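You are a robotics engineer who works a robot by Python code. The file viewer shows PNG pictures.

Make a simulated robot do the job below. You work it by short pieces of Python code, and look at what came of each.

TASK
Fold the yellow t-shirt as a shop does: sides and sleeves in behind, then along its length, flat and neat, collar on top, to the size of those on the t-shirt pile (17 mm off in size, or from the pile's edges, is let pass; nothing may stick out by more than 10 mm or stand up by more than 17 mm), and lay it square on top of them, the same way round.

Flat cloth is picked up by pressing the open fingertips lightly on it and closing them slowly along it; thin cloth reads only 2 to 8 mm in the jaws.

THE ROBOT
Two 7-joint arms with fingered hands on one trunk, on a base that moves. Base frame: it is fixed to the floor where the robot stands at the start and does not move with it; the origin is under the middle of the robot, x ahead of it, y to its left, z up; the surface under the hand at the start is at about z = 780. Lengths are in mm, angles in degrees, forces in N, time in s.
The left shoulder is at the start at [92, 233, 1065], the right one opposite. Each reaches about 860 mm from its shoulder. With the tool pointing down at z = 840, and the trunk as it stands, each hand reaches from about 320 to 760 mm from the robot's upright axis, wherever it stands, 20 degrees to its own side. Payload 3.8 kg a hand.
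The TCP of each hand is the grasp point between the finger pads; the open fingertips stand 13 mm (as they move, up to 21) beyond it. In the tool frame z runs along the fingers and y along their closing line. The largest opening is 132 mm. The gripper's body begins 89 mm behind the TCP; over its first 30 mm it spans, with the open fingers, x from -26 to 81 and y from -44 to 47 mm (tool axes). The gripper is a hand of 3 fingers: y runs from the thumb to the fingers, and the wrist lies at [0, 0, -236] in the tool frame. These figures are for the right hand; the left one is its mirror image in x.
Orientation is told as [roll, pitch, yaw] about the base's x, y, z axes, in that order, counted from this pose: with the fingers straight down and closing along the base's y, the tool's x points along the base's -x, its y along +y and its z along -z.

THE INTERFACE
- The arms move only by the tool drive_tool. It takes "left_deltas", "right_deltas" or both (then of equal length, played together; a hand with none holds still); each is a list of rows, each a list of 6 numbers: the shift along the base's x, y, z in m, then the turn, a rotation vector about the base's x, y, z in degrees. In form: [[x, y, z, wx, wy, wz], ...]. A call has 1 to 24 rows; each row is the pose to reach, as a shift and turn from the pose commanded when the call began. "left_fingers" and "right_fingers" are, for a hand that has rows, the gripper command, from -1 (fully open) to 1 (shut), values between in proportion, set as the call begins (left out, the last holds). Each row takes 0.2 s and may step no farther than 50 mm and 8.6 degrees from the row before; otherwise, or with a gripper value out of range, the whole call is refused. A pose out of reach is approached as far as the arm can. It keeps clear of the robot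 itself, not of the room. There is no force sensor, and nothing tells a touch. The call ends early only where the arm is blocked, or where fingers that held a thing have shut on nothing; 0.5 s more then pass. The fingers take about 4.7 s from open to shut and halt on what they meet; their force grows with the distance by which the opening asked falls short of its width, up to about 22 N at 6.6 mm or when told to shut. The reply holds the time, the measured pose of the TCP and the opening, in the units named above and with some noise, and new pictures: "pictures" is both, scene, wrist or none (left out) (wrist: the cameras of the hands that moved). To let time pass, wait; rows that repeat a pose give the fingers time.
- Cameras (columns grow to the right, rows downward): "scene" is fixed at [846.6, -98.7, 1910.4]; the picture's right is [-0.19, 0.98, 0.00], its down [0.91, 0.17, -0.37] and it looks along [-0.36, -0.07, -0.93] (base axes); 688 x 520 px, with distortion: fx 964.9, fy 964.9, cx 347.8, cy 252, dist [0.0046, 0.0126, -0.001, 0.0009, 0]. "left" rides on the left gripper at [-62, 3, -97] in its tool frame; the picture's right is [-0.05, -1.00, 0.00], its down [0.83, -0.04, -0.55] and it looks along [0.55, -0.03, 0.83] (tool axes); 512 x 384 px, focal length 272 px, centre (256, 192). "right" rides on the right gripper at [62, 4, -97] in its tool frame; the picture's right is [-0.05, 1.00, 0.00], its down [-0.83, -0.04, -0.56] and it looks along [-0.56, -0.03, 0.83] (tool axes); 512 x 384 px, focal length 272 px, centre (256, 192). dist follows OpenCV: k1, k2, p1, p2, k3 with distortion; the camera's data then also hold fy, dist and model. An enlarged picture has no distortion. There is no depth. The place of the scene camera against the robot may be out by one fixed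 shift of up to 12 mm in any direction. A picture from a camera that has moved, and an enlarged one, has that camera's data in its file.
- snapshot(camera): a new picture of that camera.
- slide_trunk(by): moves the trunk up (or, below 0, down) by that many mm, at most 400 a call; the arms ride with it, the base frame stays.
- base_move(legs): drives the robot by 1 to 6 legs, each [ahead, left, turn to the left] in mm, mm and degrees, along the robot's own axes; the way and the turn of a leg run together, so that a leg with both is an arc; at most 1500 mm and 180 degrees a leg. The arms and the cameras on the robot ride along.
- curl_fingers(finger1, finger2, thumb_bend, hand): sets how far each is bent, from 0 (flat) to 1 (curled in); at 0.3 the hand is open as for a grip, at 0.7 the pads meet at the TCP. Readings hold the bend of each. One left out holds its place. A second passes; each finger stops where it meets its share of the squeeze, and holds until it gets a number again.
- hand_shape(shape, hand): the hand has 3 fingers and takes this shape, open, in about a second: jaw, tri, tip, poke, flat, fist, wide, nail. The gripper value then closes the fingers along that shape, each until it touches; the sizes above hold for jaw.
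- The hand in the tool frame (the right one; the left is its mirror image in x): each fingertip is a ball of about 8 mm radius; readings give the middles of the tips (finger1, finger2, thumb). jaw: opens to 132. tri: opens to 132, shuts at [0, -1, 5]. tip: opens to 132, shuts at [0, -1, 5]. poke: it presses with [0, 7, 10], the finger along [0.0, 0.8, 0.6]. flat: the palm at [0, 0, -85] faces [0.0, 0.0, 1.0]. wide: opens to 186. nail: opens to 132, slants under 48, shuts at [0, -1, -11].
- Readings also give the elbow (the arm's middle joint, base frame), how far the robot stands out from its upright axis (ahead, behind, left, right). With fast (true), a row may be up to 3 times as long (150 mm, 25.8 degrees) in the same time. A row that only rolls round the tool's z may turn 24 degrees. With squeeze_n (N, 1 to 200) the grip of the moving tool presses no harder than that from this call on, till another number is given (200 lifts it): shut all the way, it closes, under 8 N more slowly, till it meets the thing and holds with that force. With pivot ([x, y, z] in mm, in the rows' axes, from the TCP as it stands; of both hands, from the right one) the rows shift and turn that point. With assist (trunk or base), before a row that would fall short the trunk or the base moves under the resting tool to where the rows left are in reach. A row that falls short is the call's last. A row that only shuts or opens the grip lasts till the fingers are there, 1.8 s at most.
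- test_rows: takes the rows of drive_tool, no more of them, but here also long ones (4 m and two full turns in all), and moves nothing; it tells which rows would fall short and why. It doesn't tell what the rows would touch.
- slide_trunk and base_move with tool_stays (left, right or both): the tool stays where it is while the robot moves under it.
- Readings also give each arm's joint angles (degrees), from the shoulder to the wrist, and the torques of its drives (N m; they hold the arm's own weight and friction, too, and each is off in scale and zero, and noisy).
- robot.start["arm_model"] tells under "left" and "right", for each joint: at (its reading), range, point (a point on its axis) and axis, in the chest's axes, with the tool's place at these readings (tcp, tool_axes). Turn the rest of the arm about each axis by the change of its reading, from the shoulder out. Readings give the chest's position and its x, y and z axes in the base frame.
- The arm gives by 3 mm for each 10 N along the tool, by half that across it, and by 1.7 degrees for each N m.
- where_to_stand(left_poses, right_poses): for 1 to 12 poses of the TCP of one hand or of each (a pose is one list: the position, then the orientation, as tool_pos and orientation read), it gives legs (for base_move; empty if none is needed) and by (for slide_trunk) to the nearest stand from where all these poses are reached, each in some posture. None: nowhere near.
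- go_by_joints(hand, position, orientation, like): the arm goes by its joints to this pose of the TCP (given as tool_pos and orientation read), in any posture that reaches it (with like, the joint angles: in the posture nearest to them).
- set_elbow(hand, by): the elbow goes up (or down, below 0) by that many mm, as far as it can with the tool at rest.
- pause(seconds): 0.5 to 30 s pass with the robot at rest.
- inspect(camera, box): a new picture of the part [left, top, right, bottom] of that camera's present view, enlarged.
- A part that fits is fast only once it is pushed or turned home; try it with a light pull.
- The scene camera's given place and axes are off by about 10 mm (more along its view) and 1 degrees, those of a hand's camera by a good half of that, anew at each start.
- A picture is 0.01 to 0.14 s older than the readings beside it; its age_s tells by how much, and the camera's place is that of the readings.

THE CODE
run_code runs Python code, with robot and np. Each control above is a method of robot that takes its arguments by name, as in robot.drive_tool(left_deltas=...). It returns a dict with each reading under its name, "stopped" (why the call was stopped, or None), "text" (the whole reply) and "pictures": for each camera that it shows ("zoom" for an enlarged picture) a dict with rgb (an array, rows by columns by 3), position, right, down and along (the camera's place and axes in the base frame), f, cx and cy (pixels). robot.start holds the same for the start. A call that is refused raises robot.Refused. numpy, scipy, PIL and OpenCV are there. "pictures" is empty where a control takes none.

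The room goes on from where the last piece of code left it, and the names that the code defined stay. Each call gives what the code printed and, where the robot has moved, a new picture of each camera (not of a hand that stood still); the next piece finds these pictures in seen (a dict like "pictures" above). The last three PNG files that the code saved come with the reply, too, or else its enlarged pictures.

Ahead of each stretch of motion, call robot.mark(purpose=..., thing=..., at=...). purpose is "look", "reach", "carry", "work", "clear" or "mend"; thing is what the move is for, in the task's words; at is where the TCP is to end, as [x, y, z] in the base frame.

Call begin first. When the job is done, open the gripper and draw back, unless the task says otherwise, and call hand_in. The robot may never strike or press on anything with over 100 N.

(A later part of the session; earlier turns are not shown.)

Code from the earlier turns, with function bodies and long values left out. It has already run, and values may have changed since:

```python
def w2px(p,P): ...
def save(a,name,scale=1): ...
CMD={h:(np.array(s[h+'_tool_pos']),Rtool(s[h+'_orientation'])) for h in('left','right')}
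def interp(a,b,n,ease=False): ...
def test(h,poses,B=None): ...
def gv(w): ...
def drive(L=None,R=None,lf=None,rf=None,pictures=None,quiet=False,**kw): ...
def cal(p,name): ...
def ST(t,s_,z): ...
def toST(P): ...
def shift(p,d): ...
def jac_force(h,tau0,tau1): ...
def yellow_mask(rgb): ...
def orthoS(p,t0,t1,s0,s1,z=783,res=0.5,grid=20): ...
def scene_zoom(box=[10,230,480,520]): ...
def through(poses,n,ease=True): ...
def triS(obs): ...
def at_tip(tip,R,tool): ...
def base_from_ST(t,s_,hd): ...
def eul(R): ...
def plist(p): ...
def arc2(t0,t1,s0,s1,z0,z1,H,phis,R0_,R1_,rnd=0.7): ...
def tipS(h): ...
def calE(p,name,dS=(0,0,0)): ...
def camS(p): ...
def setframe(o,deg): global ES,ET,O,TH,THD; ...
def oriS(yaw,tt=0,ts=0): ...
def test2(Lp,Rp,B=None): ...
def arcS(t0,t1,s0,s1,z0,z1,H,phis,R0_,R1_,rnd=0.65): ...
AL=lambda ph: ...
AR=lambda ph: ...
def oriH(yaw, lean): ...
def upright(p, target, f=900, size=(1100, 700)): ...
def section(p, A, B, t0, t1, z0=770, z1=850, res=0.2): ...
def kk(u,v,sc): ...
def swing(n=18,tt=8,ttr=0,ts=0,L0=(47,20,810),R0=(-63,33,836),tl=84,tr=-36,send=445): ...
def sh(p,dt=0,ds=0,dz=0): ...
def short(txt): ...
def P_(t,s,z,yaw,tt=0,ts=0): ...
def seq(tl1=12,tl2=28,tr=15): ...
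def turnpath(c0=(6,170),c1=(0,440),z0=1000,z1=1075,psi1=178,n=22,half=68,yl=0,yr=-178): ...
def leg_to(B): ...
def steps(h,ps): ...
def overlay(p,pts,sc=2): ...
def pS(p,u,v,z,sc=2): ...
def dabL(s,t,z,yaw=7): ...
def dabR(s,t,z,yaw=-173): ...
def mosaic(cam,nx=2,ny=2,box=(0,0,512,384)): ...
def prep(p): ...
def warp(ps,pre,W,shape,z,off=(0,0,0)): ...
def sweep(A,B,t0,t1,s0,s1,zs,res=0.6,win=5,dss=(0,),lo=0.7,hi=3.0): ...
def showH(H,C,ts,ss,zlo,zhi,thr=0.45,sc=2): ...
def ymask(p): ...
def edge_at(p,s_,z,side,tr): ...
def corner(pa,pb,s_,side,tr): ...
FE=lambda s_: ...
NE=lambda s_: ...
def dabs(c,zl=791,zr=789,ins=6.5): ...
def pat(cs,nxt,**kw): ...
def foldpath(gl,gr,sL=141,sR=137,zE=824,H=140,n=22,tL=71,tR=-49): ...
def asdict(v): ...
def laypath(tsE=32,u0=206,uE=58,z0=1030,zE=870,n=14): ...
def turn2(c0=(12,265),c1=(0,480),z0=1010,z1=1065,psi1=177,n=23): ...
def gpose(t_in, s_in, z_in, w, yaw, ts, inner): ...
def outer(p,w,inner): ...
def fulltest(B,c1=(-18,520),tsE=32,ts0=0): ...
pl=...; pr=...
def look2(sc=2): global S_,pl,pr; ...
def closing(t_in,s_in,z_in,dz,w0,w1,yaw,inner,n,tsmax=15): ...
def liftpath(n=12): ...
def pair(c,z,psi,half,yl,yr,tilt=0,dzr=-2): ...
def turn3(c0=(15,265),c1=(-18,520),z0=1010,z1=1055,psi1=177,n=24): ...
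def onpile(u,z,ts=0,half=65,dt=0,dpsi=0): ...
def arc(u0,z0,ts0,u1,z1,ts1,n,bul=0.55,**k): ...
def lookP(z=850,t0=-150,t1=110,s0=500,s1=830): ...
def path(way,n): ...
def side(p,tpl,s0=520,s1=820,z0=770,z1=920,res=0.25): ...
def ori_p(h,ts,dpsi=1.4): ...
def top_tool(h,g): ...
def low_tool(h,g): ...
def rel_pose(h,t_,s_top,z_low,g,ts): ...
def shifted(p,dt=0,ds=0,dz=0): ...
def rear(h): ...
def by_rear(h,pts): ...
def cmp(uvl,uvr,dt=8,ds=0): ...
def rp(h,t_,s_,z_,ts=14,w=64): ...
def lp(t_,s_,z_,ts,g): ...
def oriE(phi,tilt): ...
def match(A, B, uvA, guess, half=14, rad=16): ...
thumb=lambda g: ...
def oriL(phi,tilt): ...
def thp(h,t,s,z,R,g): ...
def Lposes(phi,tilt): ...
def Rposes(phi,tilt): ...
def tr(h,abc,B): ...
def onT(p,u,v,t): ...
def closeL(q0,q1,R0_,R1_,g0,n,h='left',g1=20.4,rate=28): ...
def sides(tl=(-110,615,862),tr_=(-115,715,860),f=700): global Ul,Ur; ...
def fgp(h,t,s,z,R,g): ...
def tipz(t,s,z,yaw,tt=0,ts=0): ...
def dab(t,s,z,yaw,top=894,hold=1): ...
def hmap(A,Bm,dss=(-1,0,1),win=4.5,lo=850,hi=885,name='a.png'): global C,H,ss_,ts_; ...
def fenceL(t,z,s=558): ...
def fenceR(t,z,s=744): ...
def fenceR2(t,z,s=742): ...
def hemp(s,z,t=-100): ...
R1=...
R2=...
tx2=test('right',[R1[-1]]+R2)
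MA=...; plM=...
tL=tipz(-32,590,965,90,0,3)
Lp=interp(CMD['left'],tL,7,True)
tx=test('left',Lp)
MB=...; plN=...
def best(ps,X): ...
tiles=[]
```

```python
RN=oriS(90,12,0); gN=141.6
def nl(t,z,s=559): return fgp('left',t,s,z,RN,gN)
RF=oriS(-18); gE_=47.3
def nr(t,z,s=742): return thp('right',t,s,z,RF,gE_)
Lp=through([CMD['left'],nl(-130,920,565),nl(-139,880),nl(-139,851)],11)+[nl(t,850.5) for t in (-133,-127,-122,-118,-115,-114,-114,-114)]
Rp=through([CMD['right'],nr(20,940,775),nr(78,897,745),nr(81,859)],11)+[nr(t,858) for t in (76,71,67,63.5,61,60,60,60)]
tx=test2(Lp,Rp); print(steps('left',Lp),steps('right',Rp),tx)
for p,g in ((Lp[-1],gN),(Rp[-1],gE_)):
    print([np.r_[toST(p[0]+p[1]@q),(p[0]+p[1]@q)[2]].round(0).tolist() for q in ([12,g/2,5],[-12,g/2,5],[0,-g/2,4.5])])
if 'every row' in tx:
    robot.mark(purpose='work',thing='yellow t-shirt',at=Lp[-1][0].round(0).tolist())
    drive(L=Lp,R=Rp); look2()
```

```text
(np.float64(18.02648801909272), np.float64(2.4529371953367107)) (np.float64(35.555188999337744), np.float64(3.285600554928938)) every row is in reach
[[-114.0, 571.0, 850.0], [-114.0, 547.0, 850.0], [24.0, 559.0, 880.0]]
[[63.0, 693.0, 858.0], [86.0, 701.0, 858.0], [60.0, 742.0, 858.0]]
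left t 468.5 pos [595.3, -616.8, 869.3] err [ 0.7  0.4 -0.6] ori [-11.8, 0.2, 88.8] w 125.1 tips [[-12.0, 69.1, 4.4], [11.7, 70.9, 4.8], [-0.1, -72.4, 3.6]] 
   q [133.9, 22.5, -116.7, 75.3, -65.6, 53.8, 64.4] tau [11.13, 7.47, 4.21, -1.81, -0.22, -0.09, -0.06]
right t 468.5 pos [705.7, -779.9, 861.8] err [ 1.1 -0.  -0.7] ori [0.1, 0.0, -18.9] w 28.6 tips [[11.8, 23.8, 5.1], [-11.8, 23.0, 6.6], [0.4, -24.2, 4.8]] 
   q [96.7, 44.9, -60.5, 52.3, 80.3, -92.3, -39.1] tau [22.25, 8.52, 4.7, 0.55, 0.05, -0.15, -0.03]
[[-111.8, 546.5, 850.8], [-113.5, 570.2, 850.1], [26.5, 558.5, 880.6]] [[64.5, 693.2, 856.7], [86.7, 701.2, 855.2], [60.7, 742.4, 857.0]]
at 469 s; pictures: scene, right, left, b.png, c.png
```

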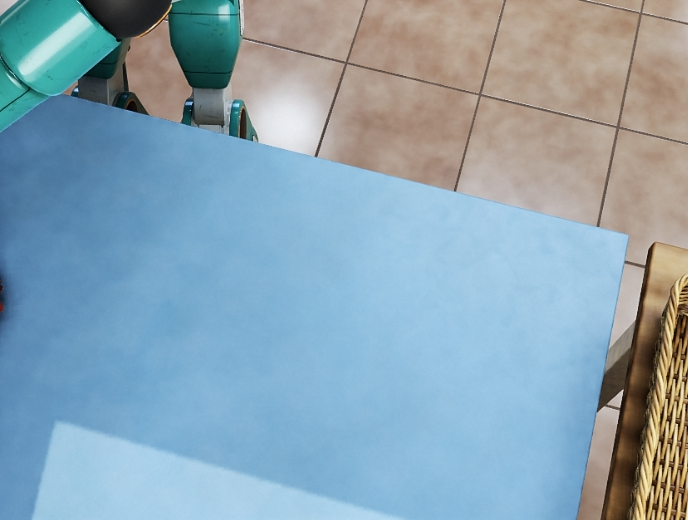

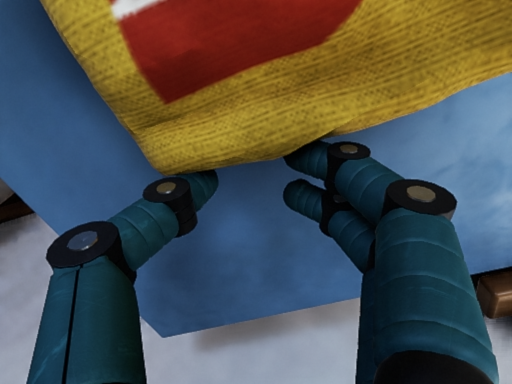

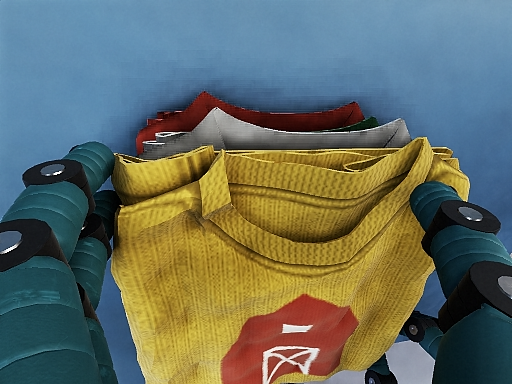

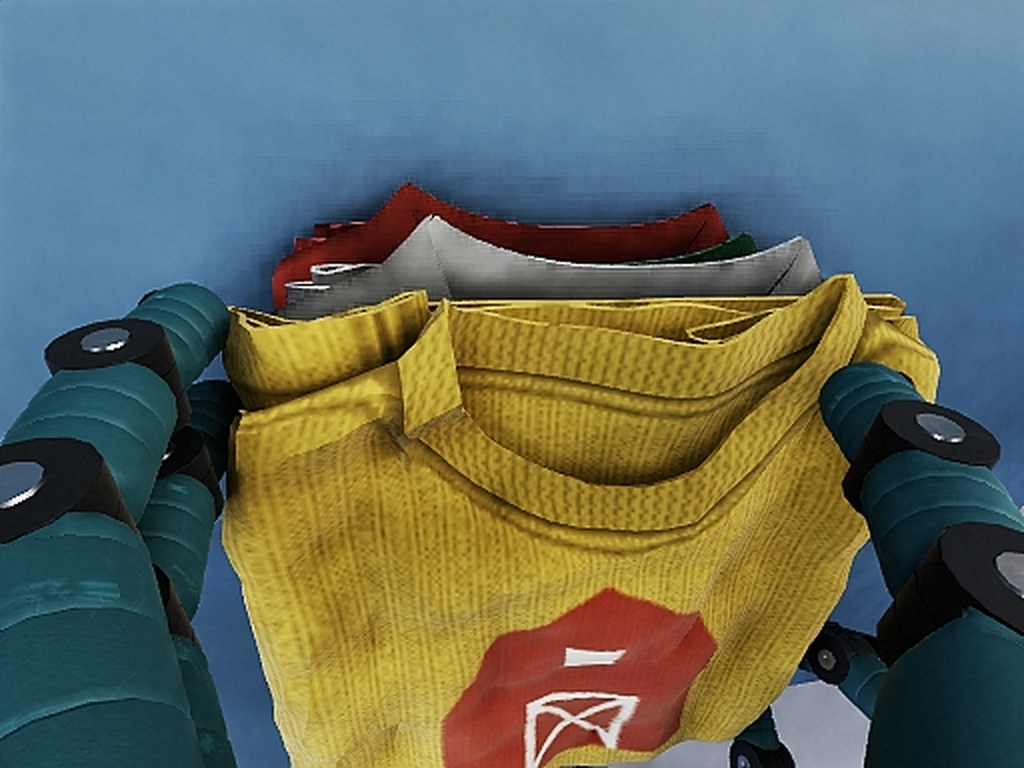

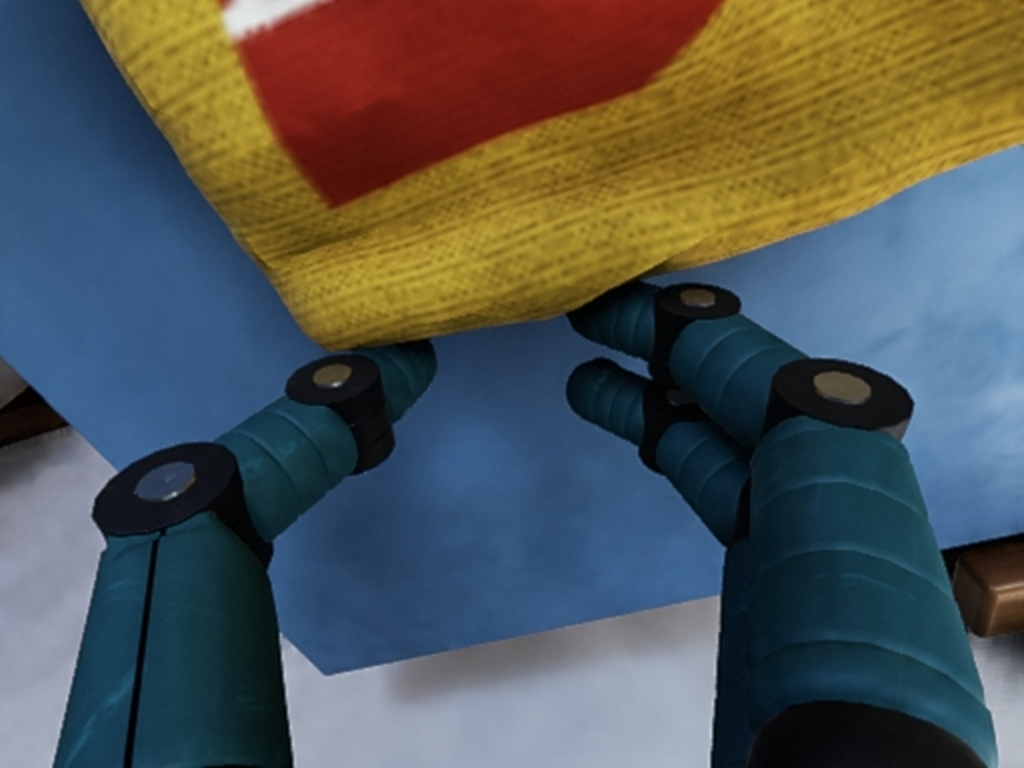

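```python
Lp=[nl(-119,850.5),nl(-128,852),nl(-136,860)]+through([nl(-136,860),nl(-135,905,566),tipz(-32,590,965,90,0,3)],9)
Rp=[nr(65,858),nr(74,859),nr(81,866)]+through([nr(81,866),nr(78,915,752),tipz(0,820,975,0)],9)
tx=test2(Lp,Rp); print(steps('left',Lp),steps('right',Rp),tx)
if 'every row' in tx:
    robot.mark(purpose='clear',thing='yellow t-shirt',at=Lp[-1][0].round(0).tolist())
    drive(L=Lp,R=Rp,rf=gv(100)); look2(); plO,prO=pl,pr
    MB=mosaic('left',3,3,(110,0,430,270))
    save(np.hstack([orthoS(plN,-150,110,510,790,z=862,res=0.35),orthoS(plO,-150,110,510,790,z=862,res=0.35)]),'a.png')
```

```text
(np.float64(15.96124557654862), np.float64(2.4530370627303255)) (np.float64(24.40299294777774), np.float64(3.081741791684963)) every row is in reach
left t 471.6 pos [608.2, -648.5, 968.5] err [ 0.4 -0.3 -1.2] ori [0.2, 2.9, 89.1] w 125.1 tips [[-12.0, 69.1, 4.4], [11.5, 69.9, 4.8], [-0.1, -72.4, 3.6]] 
   q [134.1, 15.6, -106.4, 45.2, -49.7, 80.5, 44.4] tau [11.44, 9.78, 2.81, -1.18, -0.06, 0.05, 0.0]
right t 471.6 pos [635.9, -878.6, 979.5] err [ 0.5  0.5 -0.2] ori [-0.1, -0.1, -1.2] w 99.8 tips [[11.0, 57.5, 5.9], [-12.1, 58.4, 6.2], [-0.3, -58.8, 5.9]] 
   q [97.0, 68.8, -53.9, 77.7, 89.7, -104.1, -52.4] tau [17.67, 8.82, 5.88, -0.5, 0.13, -0.22, -0.04]
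[[-100.7, 578.5, 963.7], [-101.4, 602.0, 964.5], [40.8, 589.8, 964.6]] [[-10.4, 762.0, 973.5], [12.8, 761.2, 973.2], [0.7, 878.3, 973.7]]
at 472 s; pictures: scene, right, left, b.png, c.png, a.png
```

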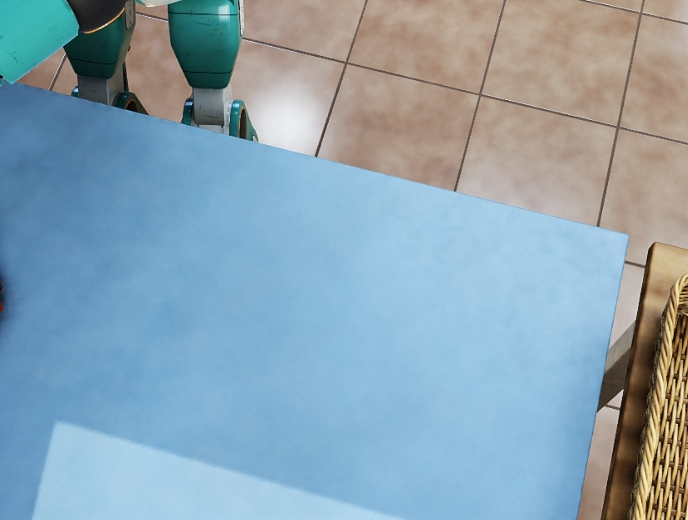

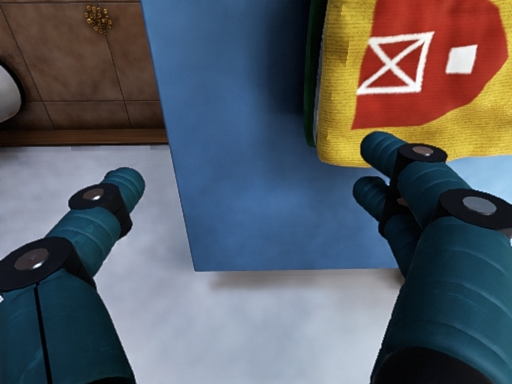

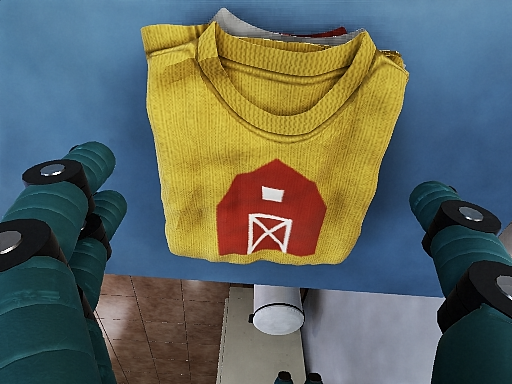

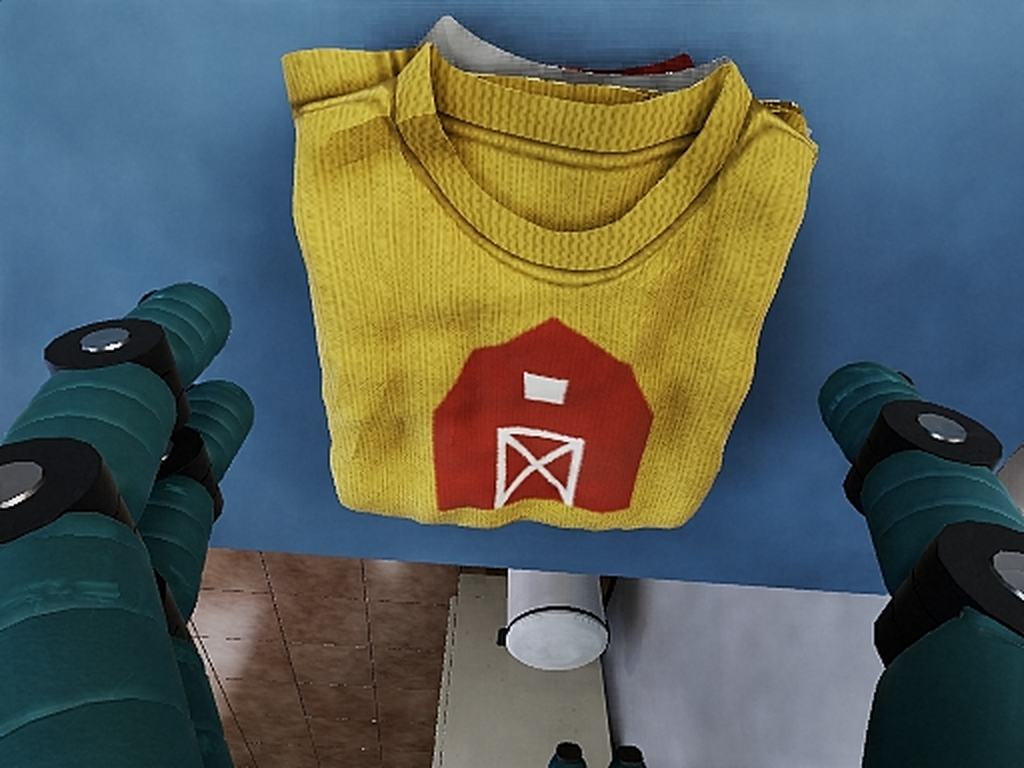

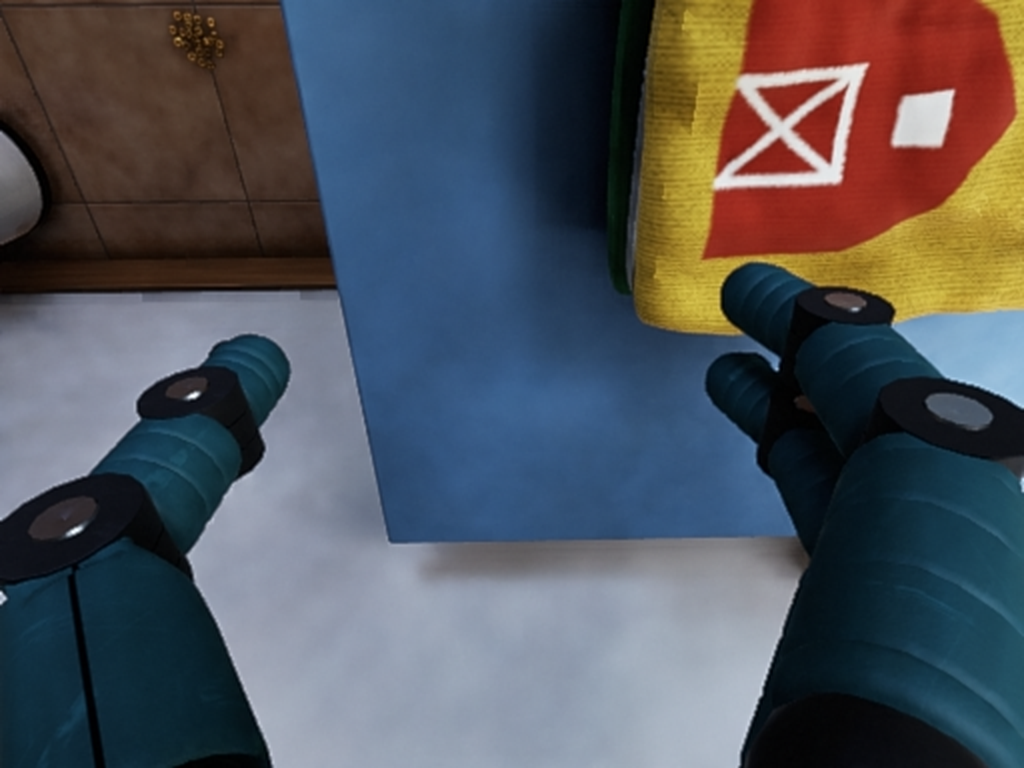

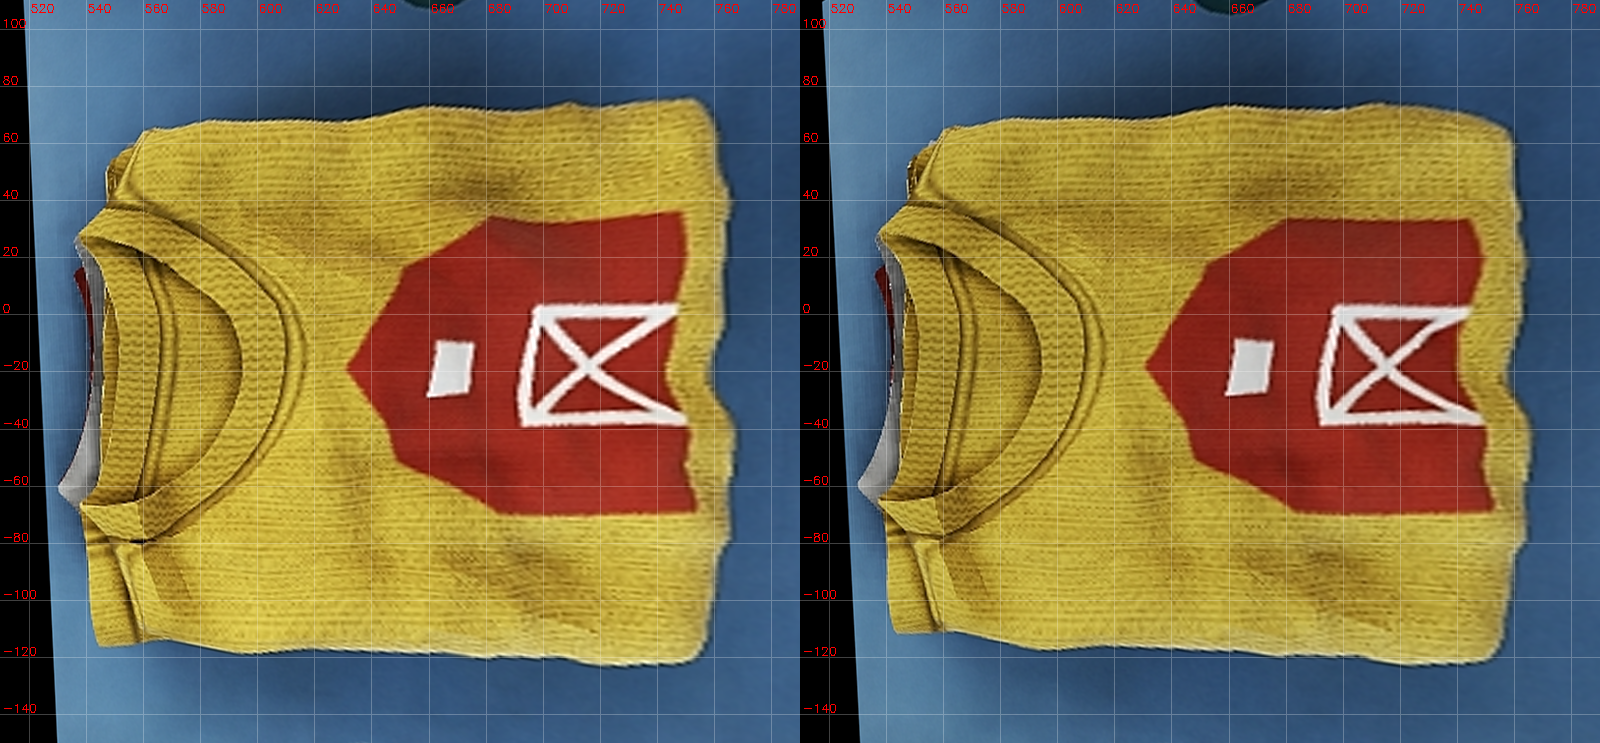

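```python
tL=tipz(-45,485,985,90,0,16); tR=tipz(-110,850,1000,0)
Lp=interp(CMD['left'],tL,8,True); Rp=interp(CMD['right'],tR,8,True)
tx=test2(Lp,Rp); print(steps('left',Lp),tx)
if 'every row' in tx:
    robot.mark(purpose='clear',thing='yellow t-shirt',at=tL[0].round(0).tolist())
    drive(L=Lp,R=Rp,lf=-1,rf=-1); look2(); plP,prP=pl,pr
    MA=mosaic('left',3,3,(150,90,410,280))
    hmap(MA,MB,dss=(0,))
```

```text
(np.float64(16.766970542299745), np.float64(2.0058593749999987)) every row is in reach
left t 473.6 pos [596.8, -541.9, 989.0] err [-0.   0.1 -0.5] ori [0.2, 16.0, 89.2] w 132.1 tips [[-11.8, 73.9, 4.6], [11.8, 74.3, 5.2], [-0.3, -75.0, 4.2]] 
   q [132.6, 43.6, -104.3, 73.1, -47.7, 68.6, 40.6] tau [10.51, 5.66, 4.69, -1.23, 0.24, 0.08, -0.08]
right t 473.6 pos [525.1, -906.2, 1004.1] err [ 0.3  0.7 -0.6] ori [-0.2, -0.2, -1.3] w 132.1 tips [[11.6, 73.7, 4.6], [-12.2, 73.6, 5.4], [0.0, -74.8, 4.8]] 
   q [88.6, 87.6, -46.4, 105.3, 101.2, -103.1, -41.5] tau [13.02, 9.5, 5.73, -2.05, 0.15, -0.2, -0.05]
[[-119.0, 473.9, 981.6], [-119.3, 496.7, 987.5], [30.0, 484.2, 984.6]] [[-121.0, 775.5, 999.2], [-97.2, 775.7, 998.5], [-110.0, 924.1, 999.6]]
[0.494]
percentiles [854. 864. 870. 874. 877. 879.]
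at 474 s; pictures: scene, right, left, b.png, c.png, a.png
```

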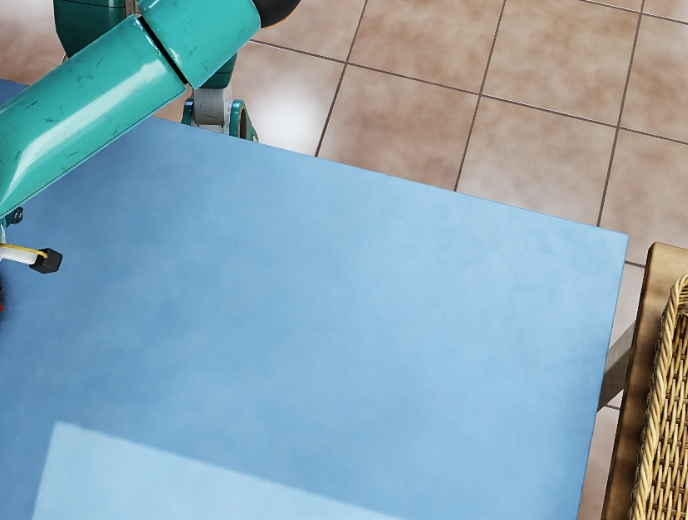

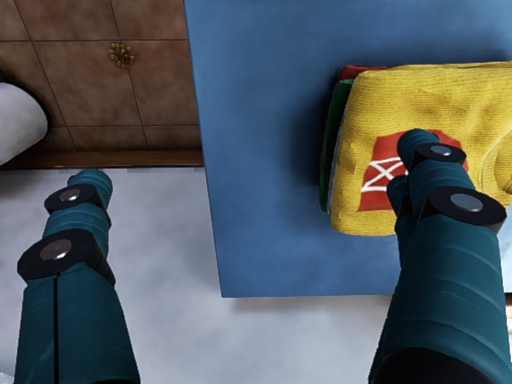

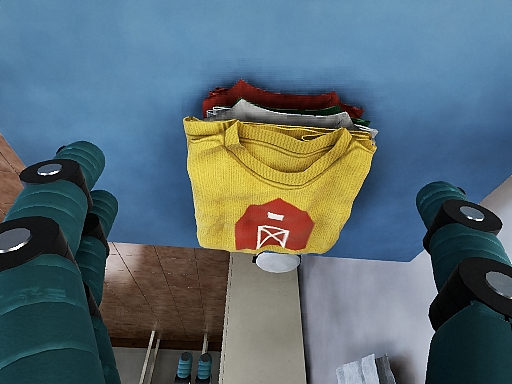

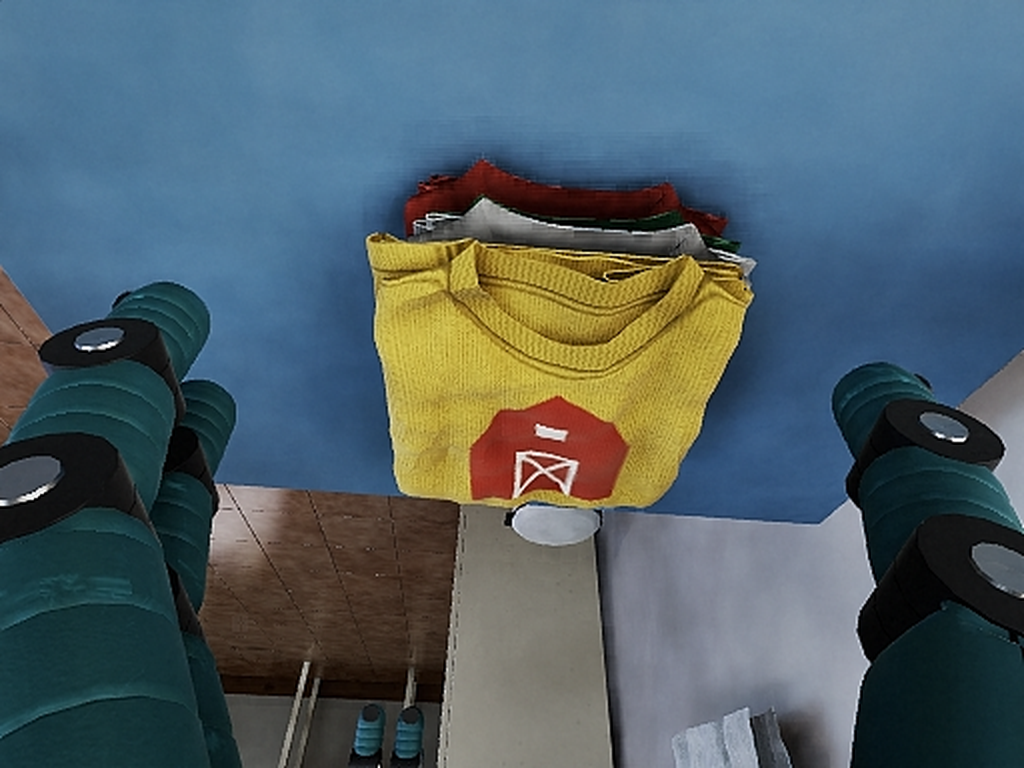

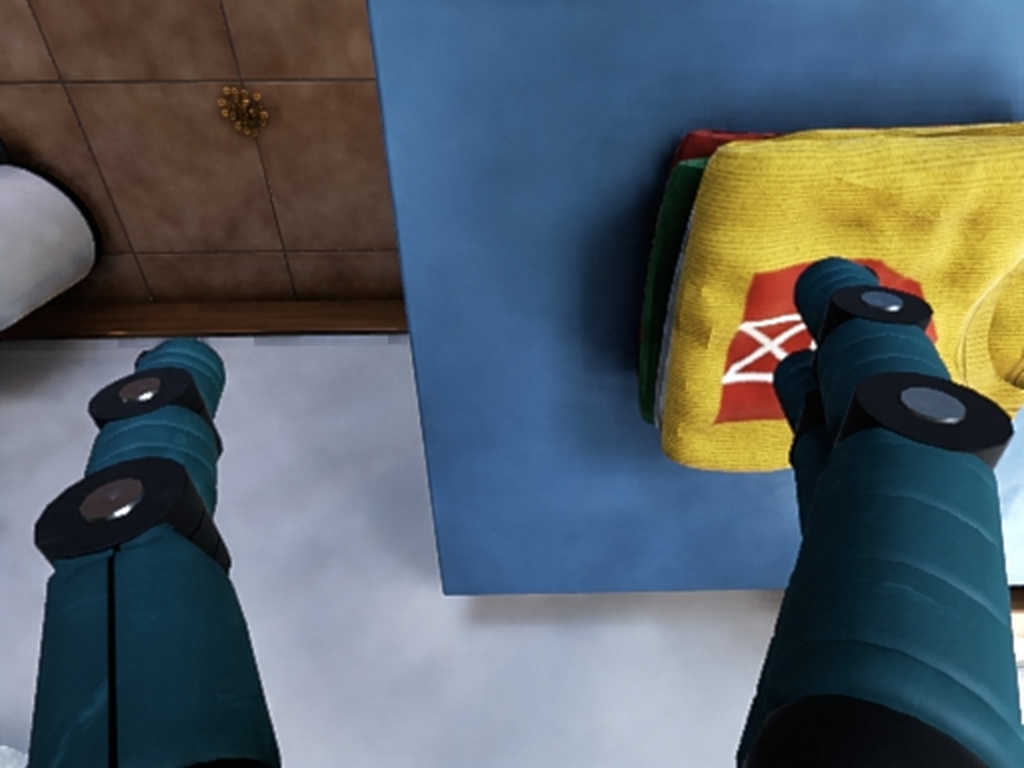

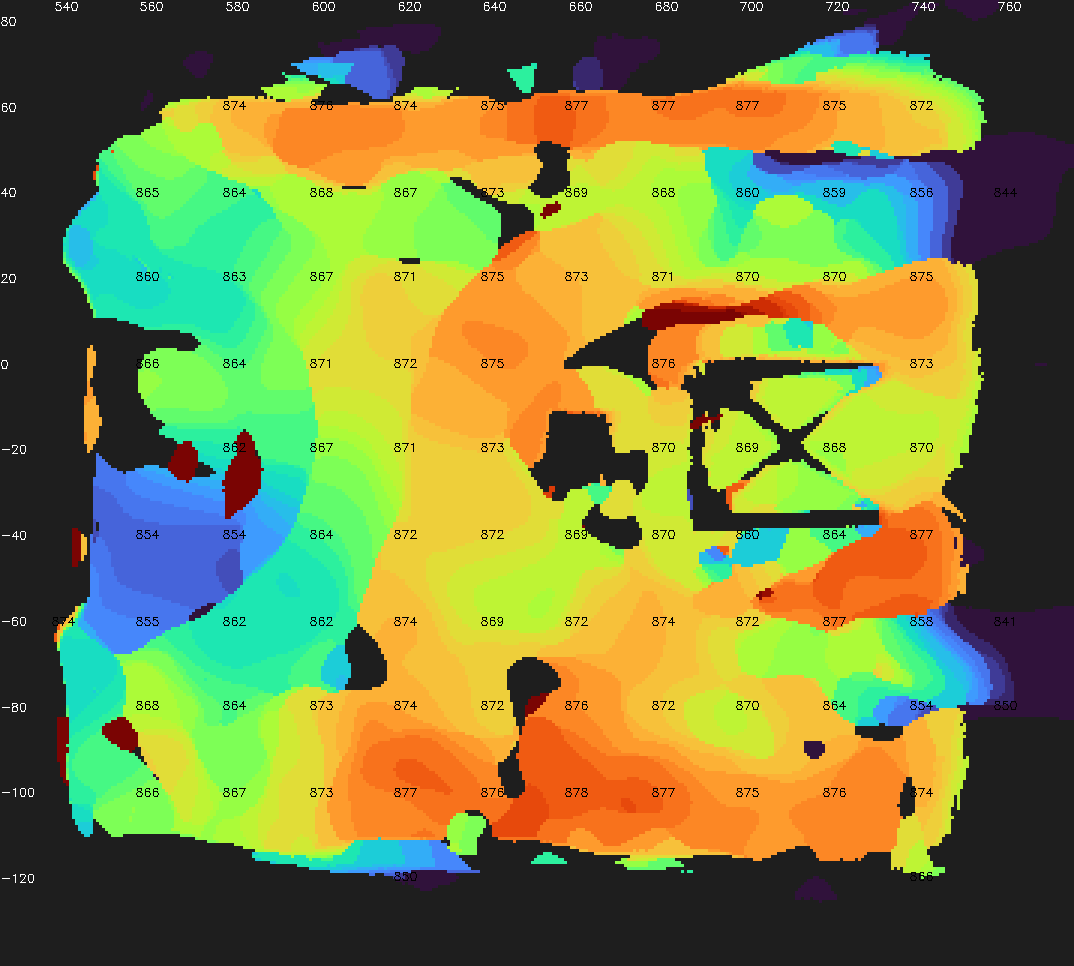

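Request:
hand_in()

```text
Handed in.
```

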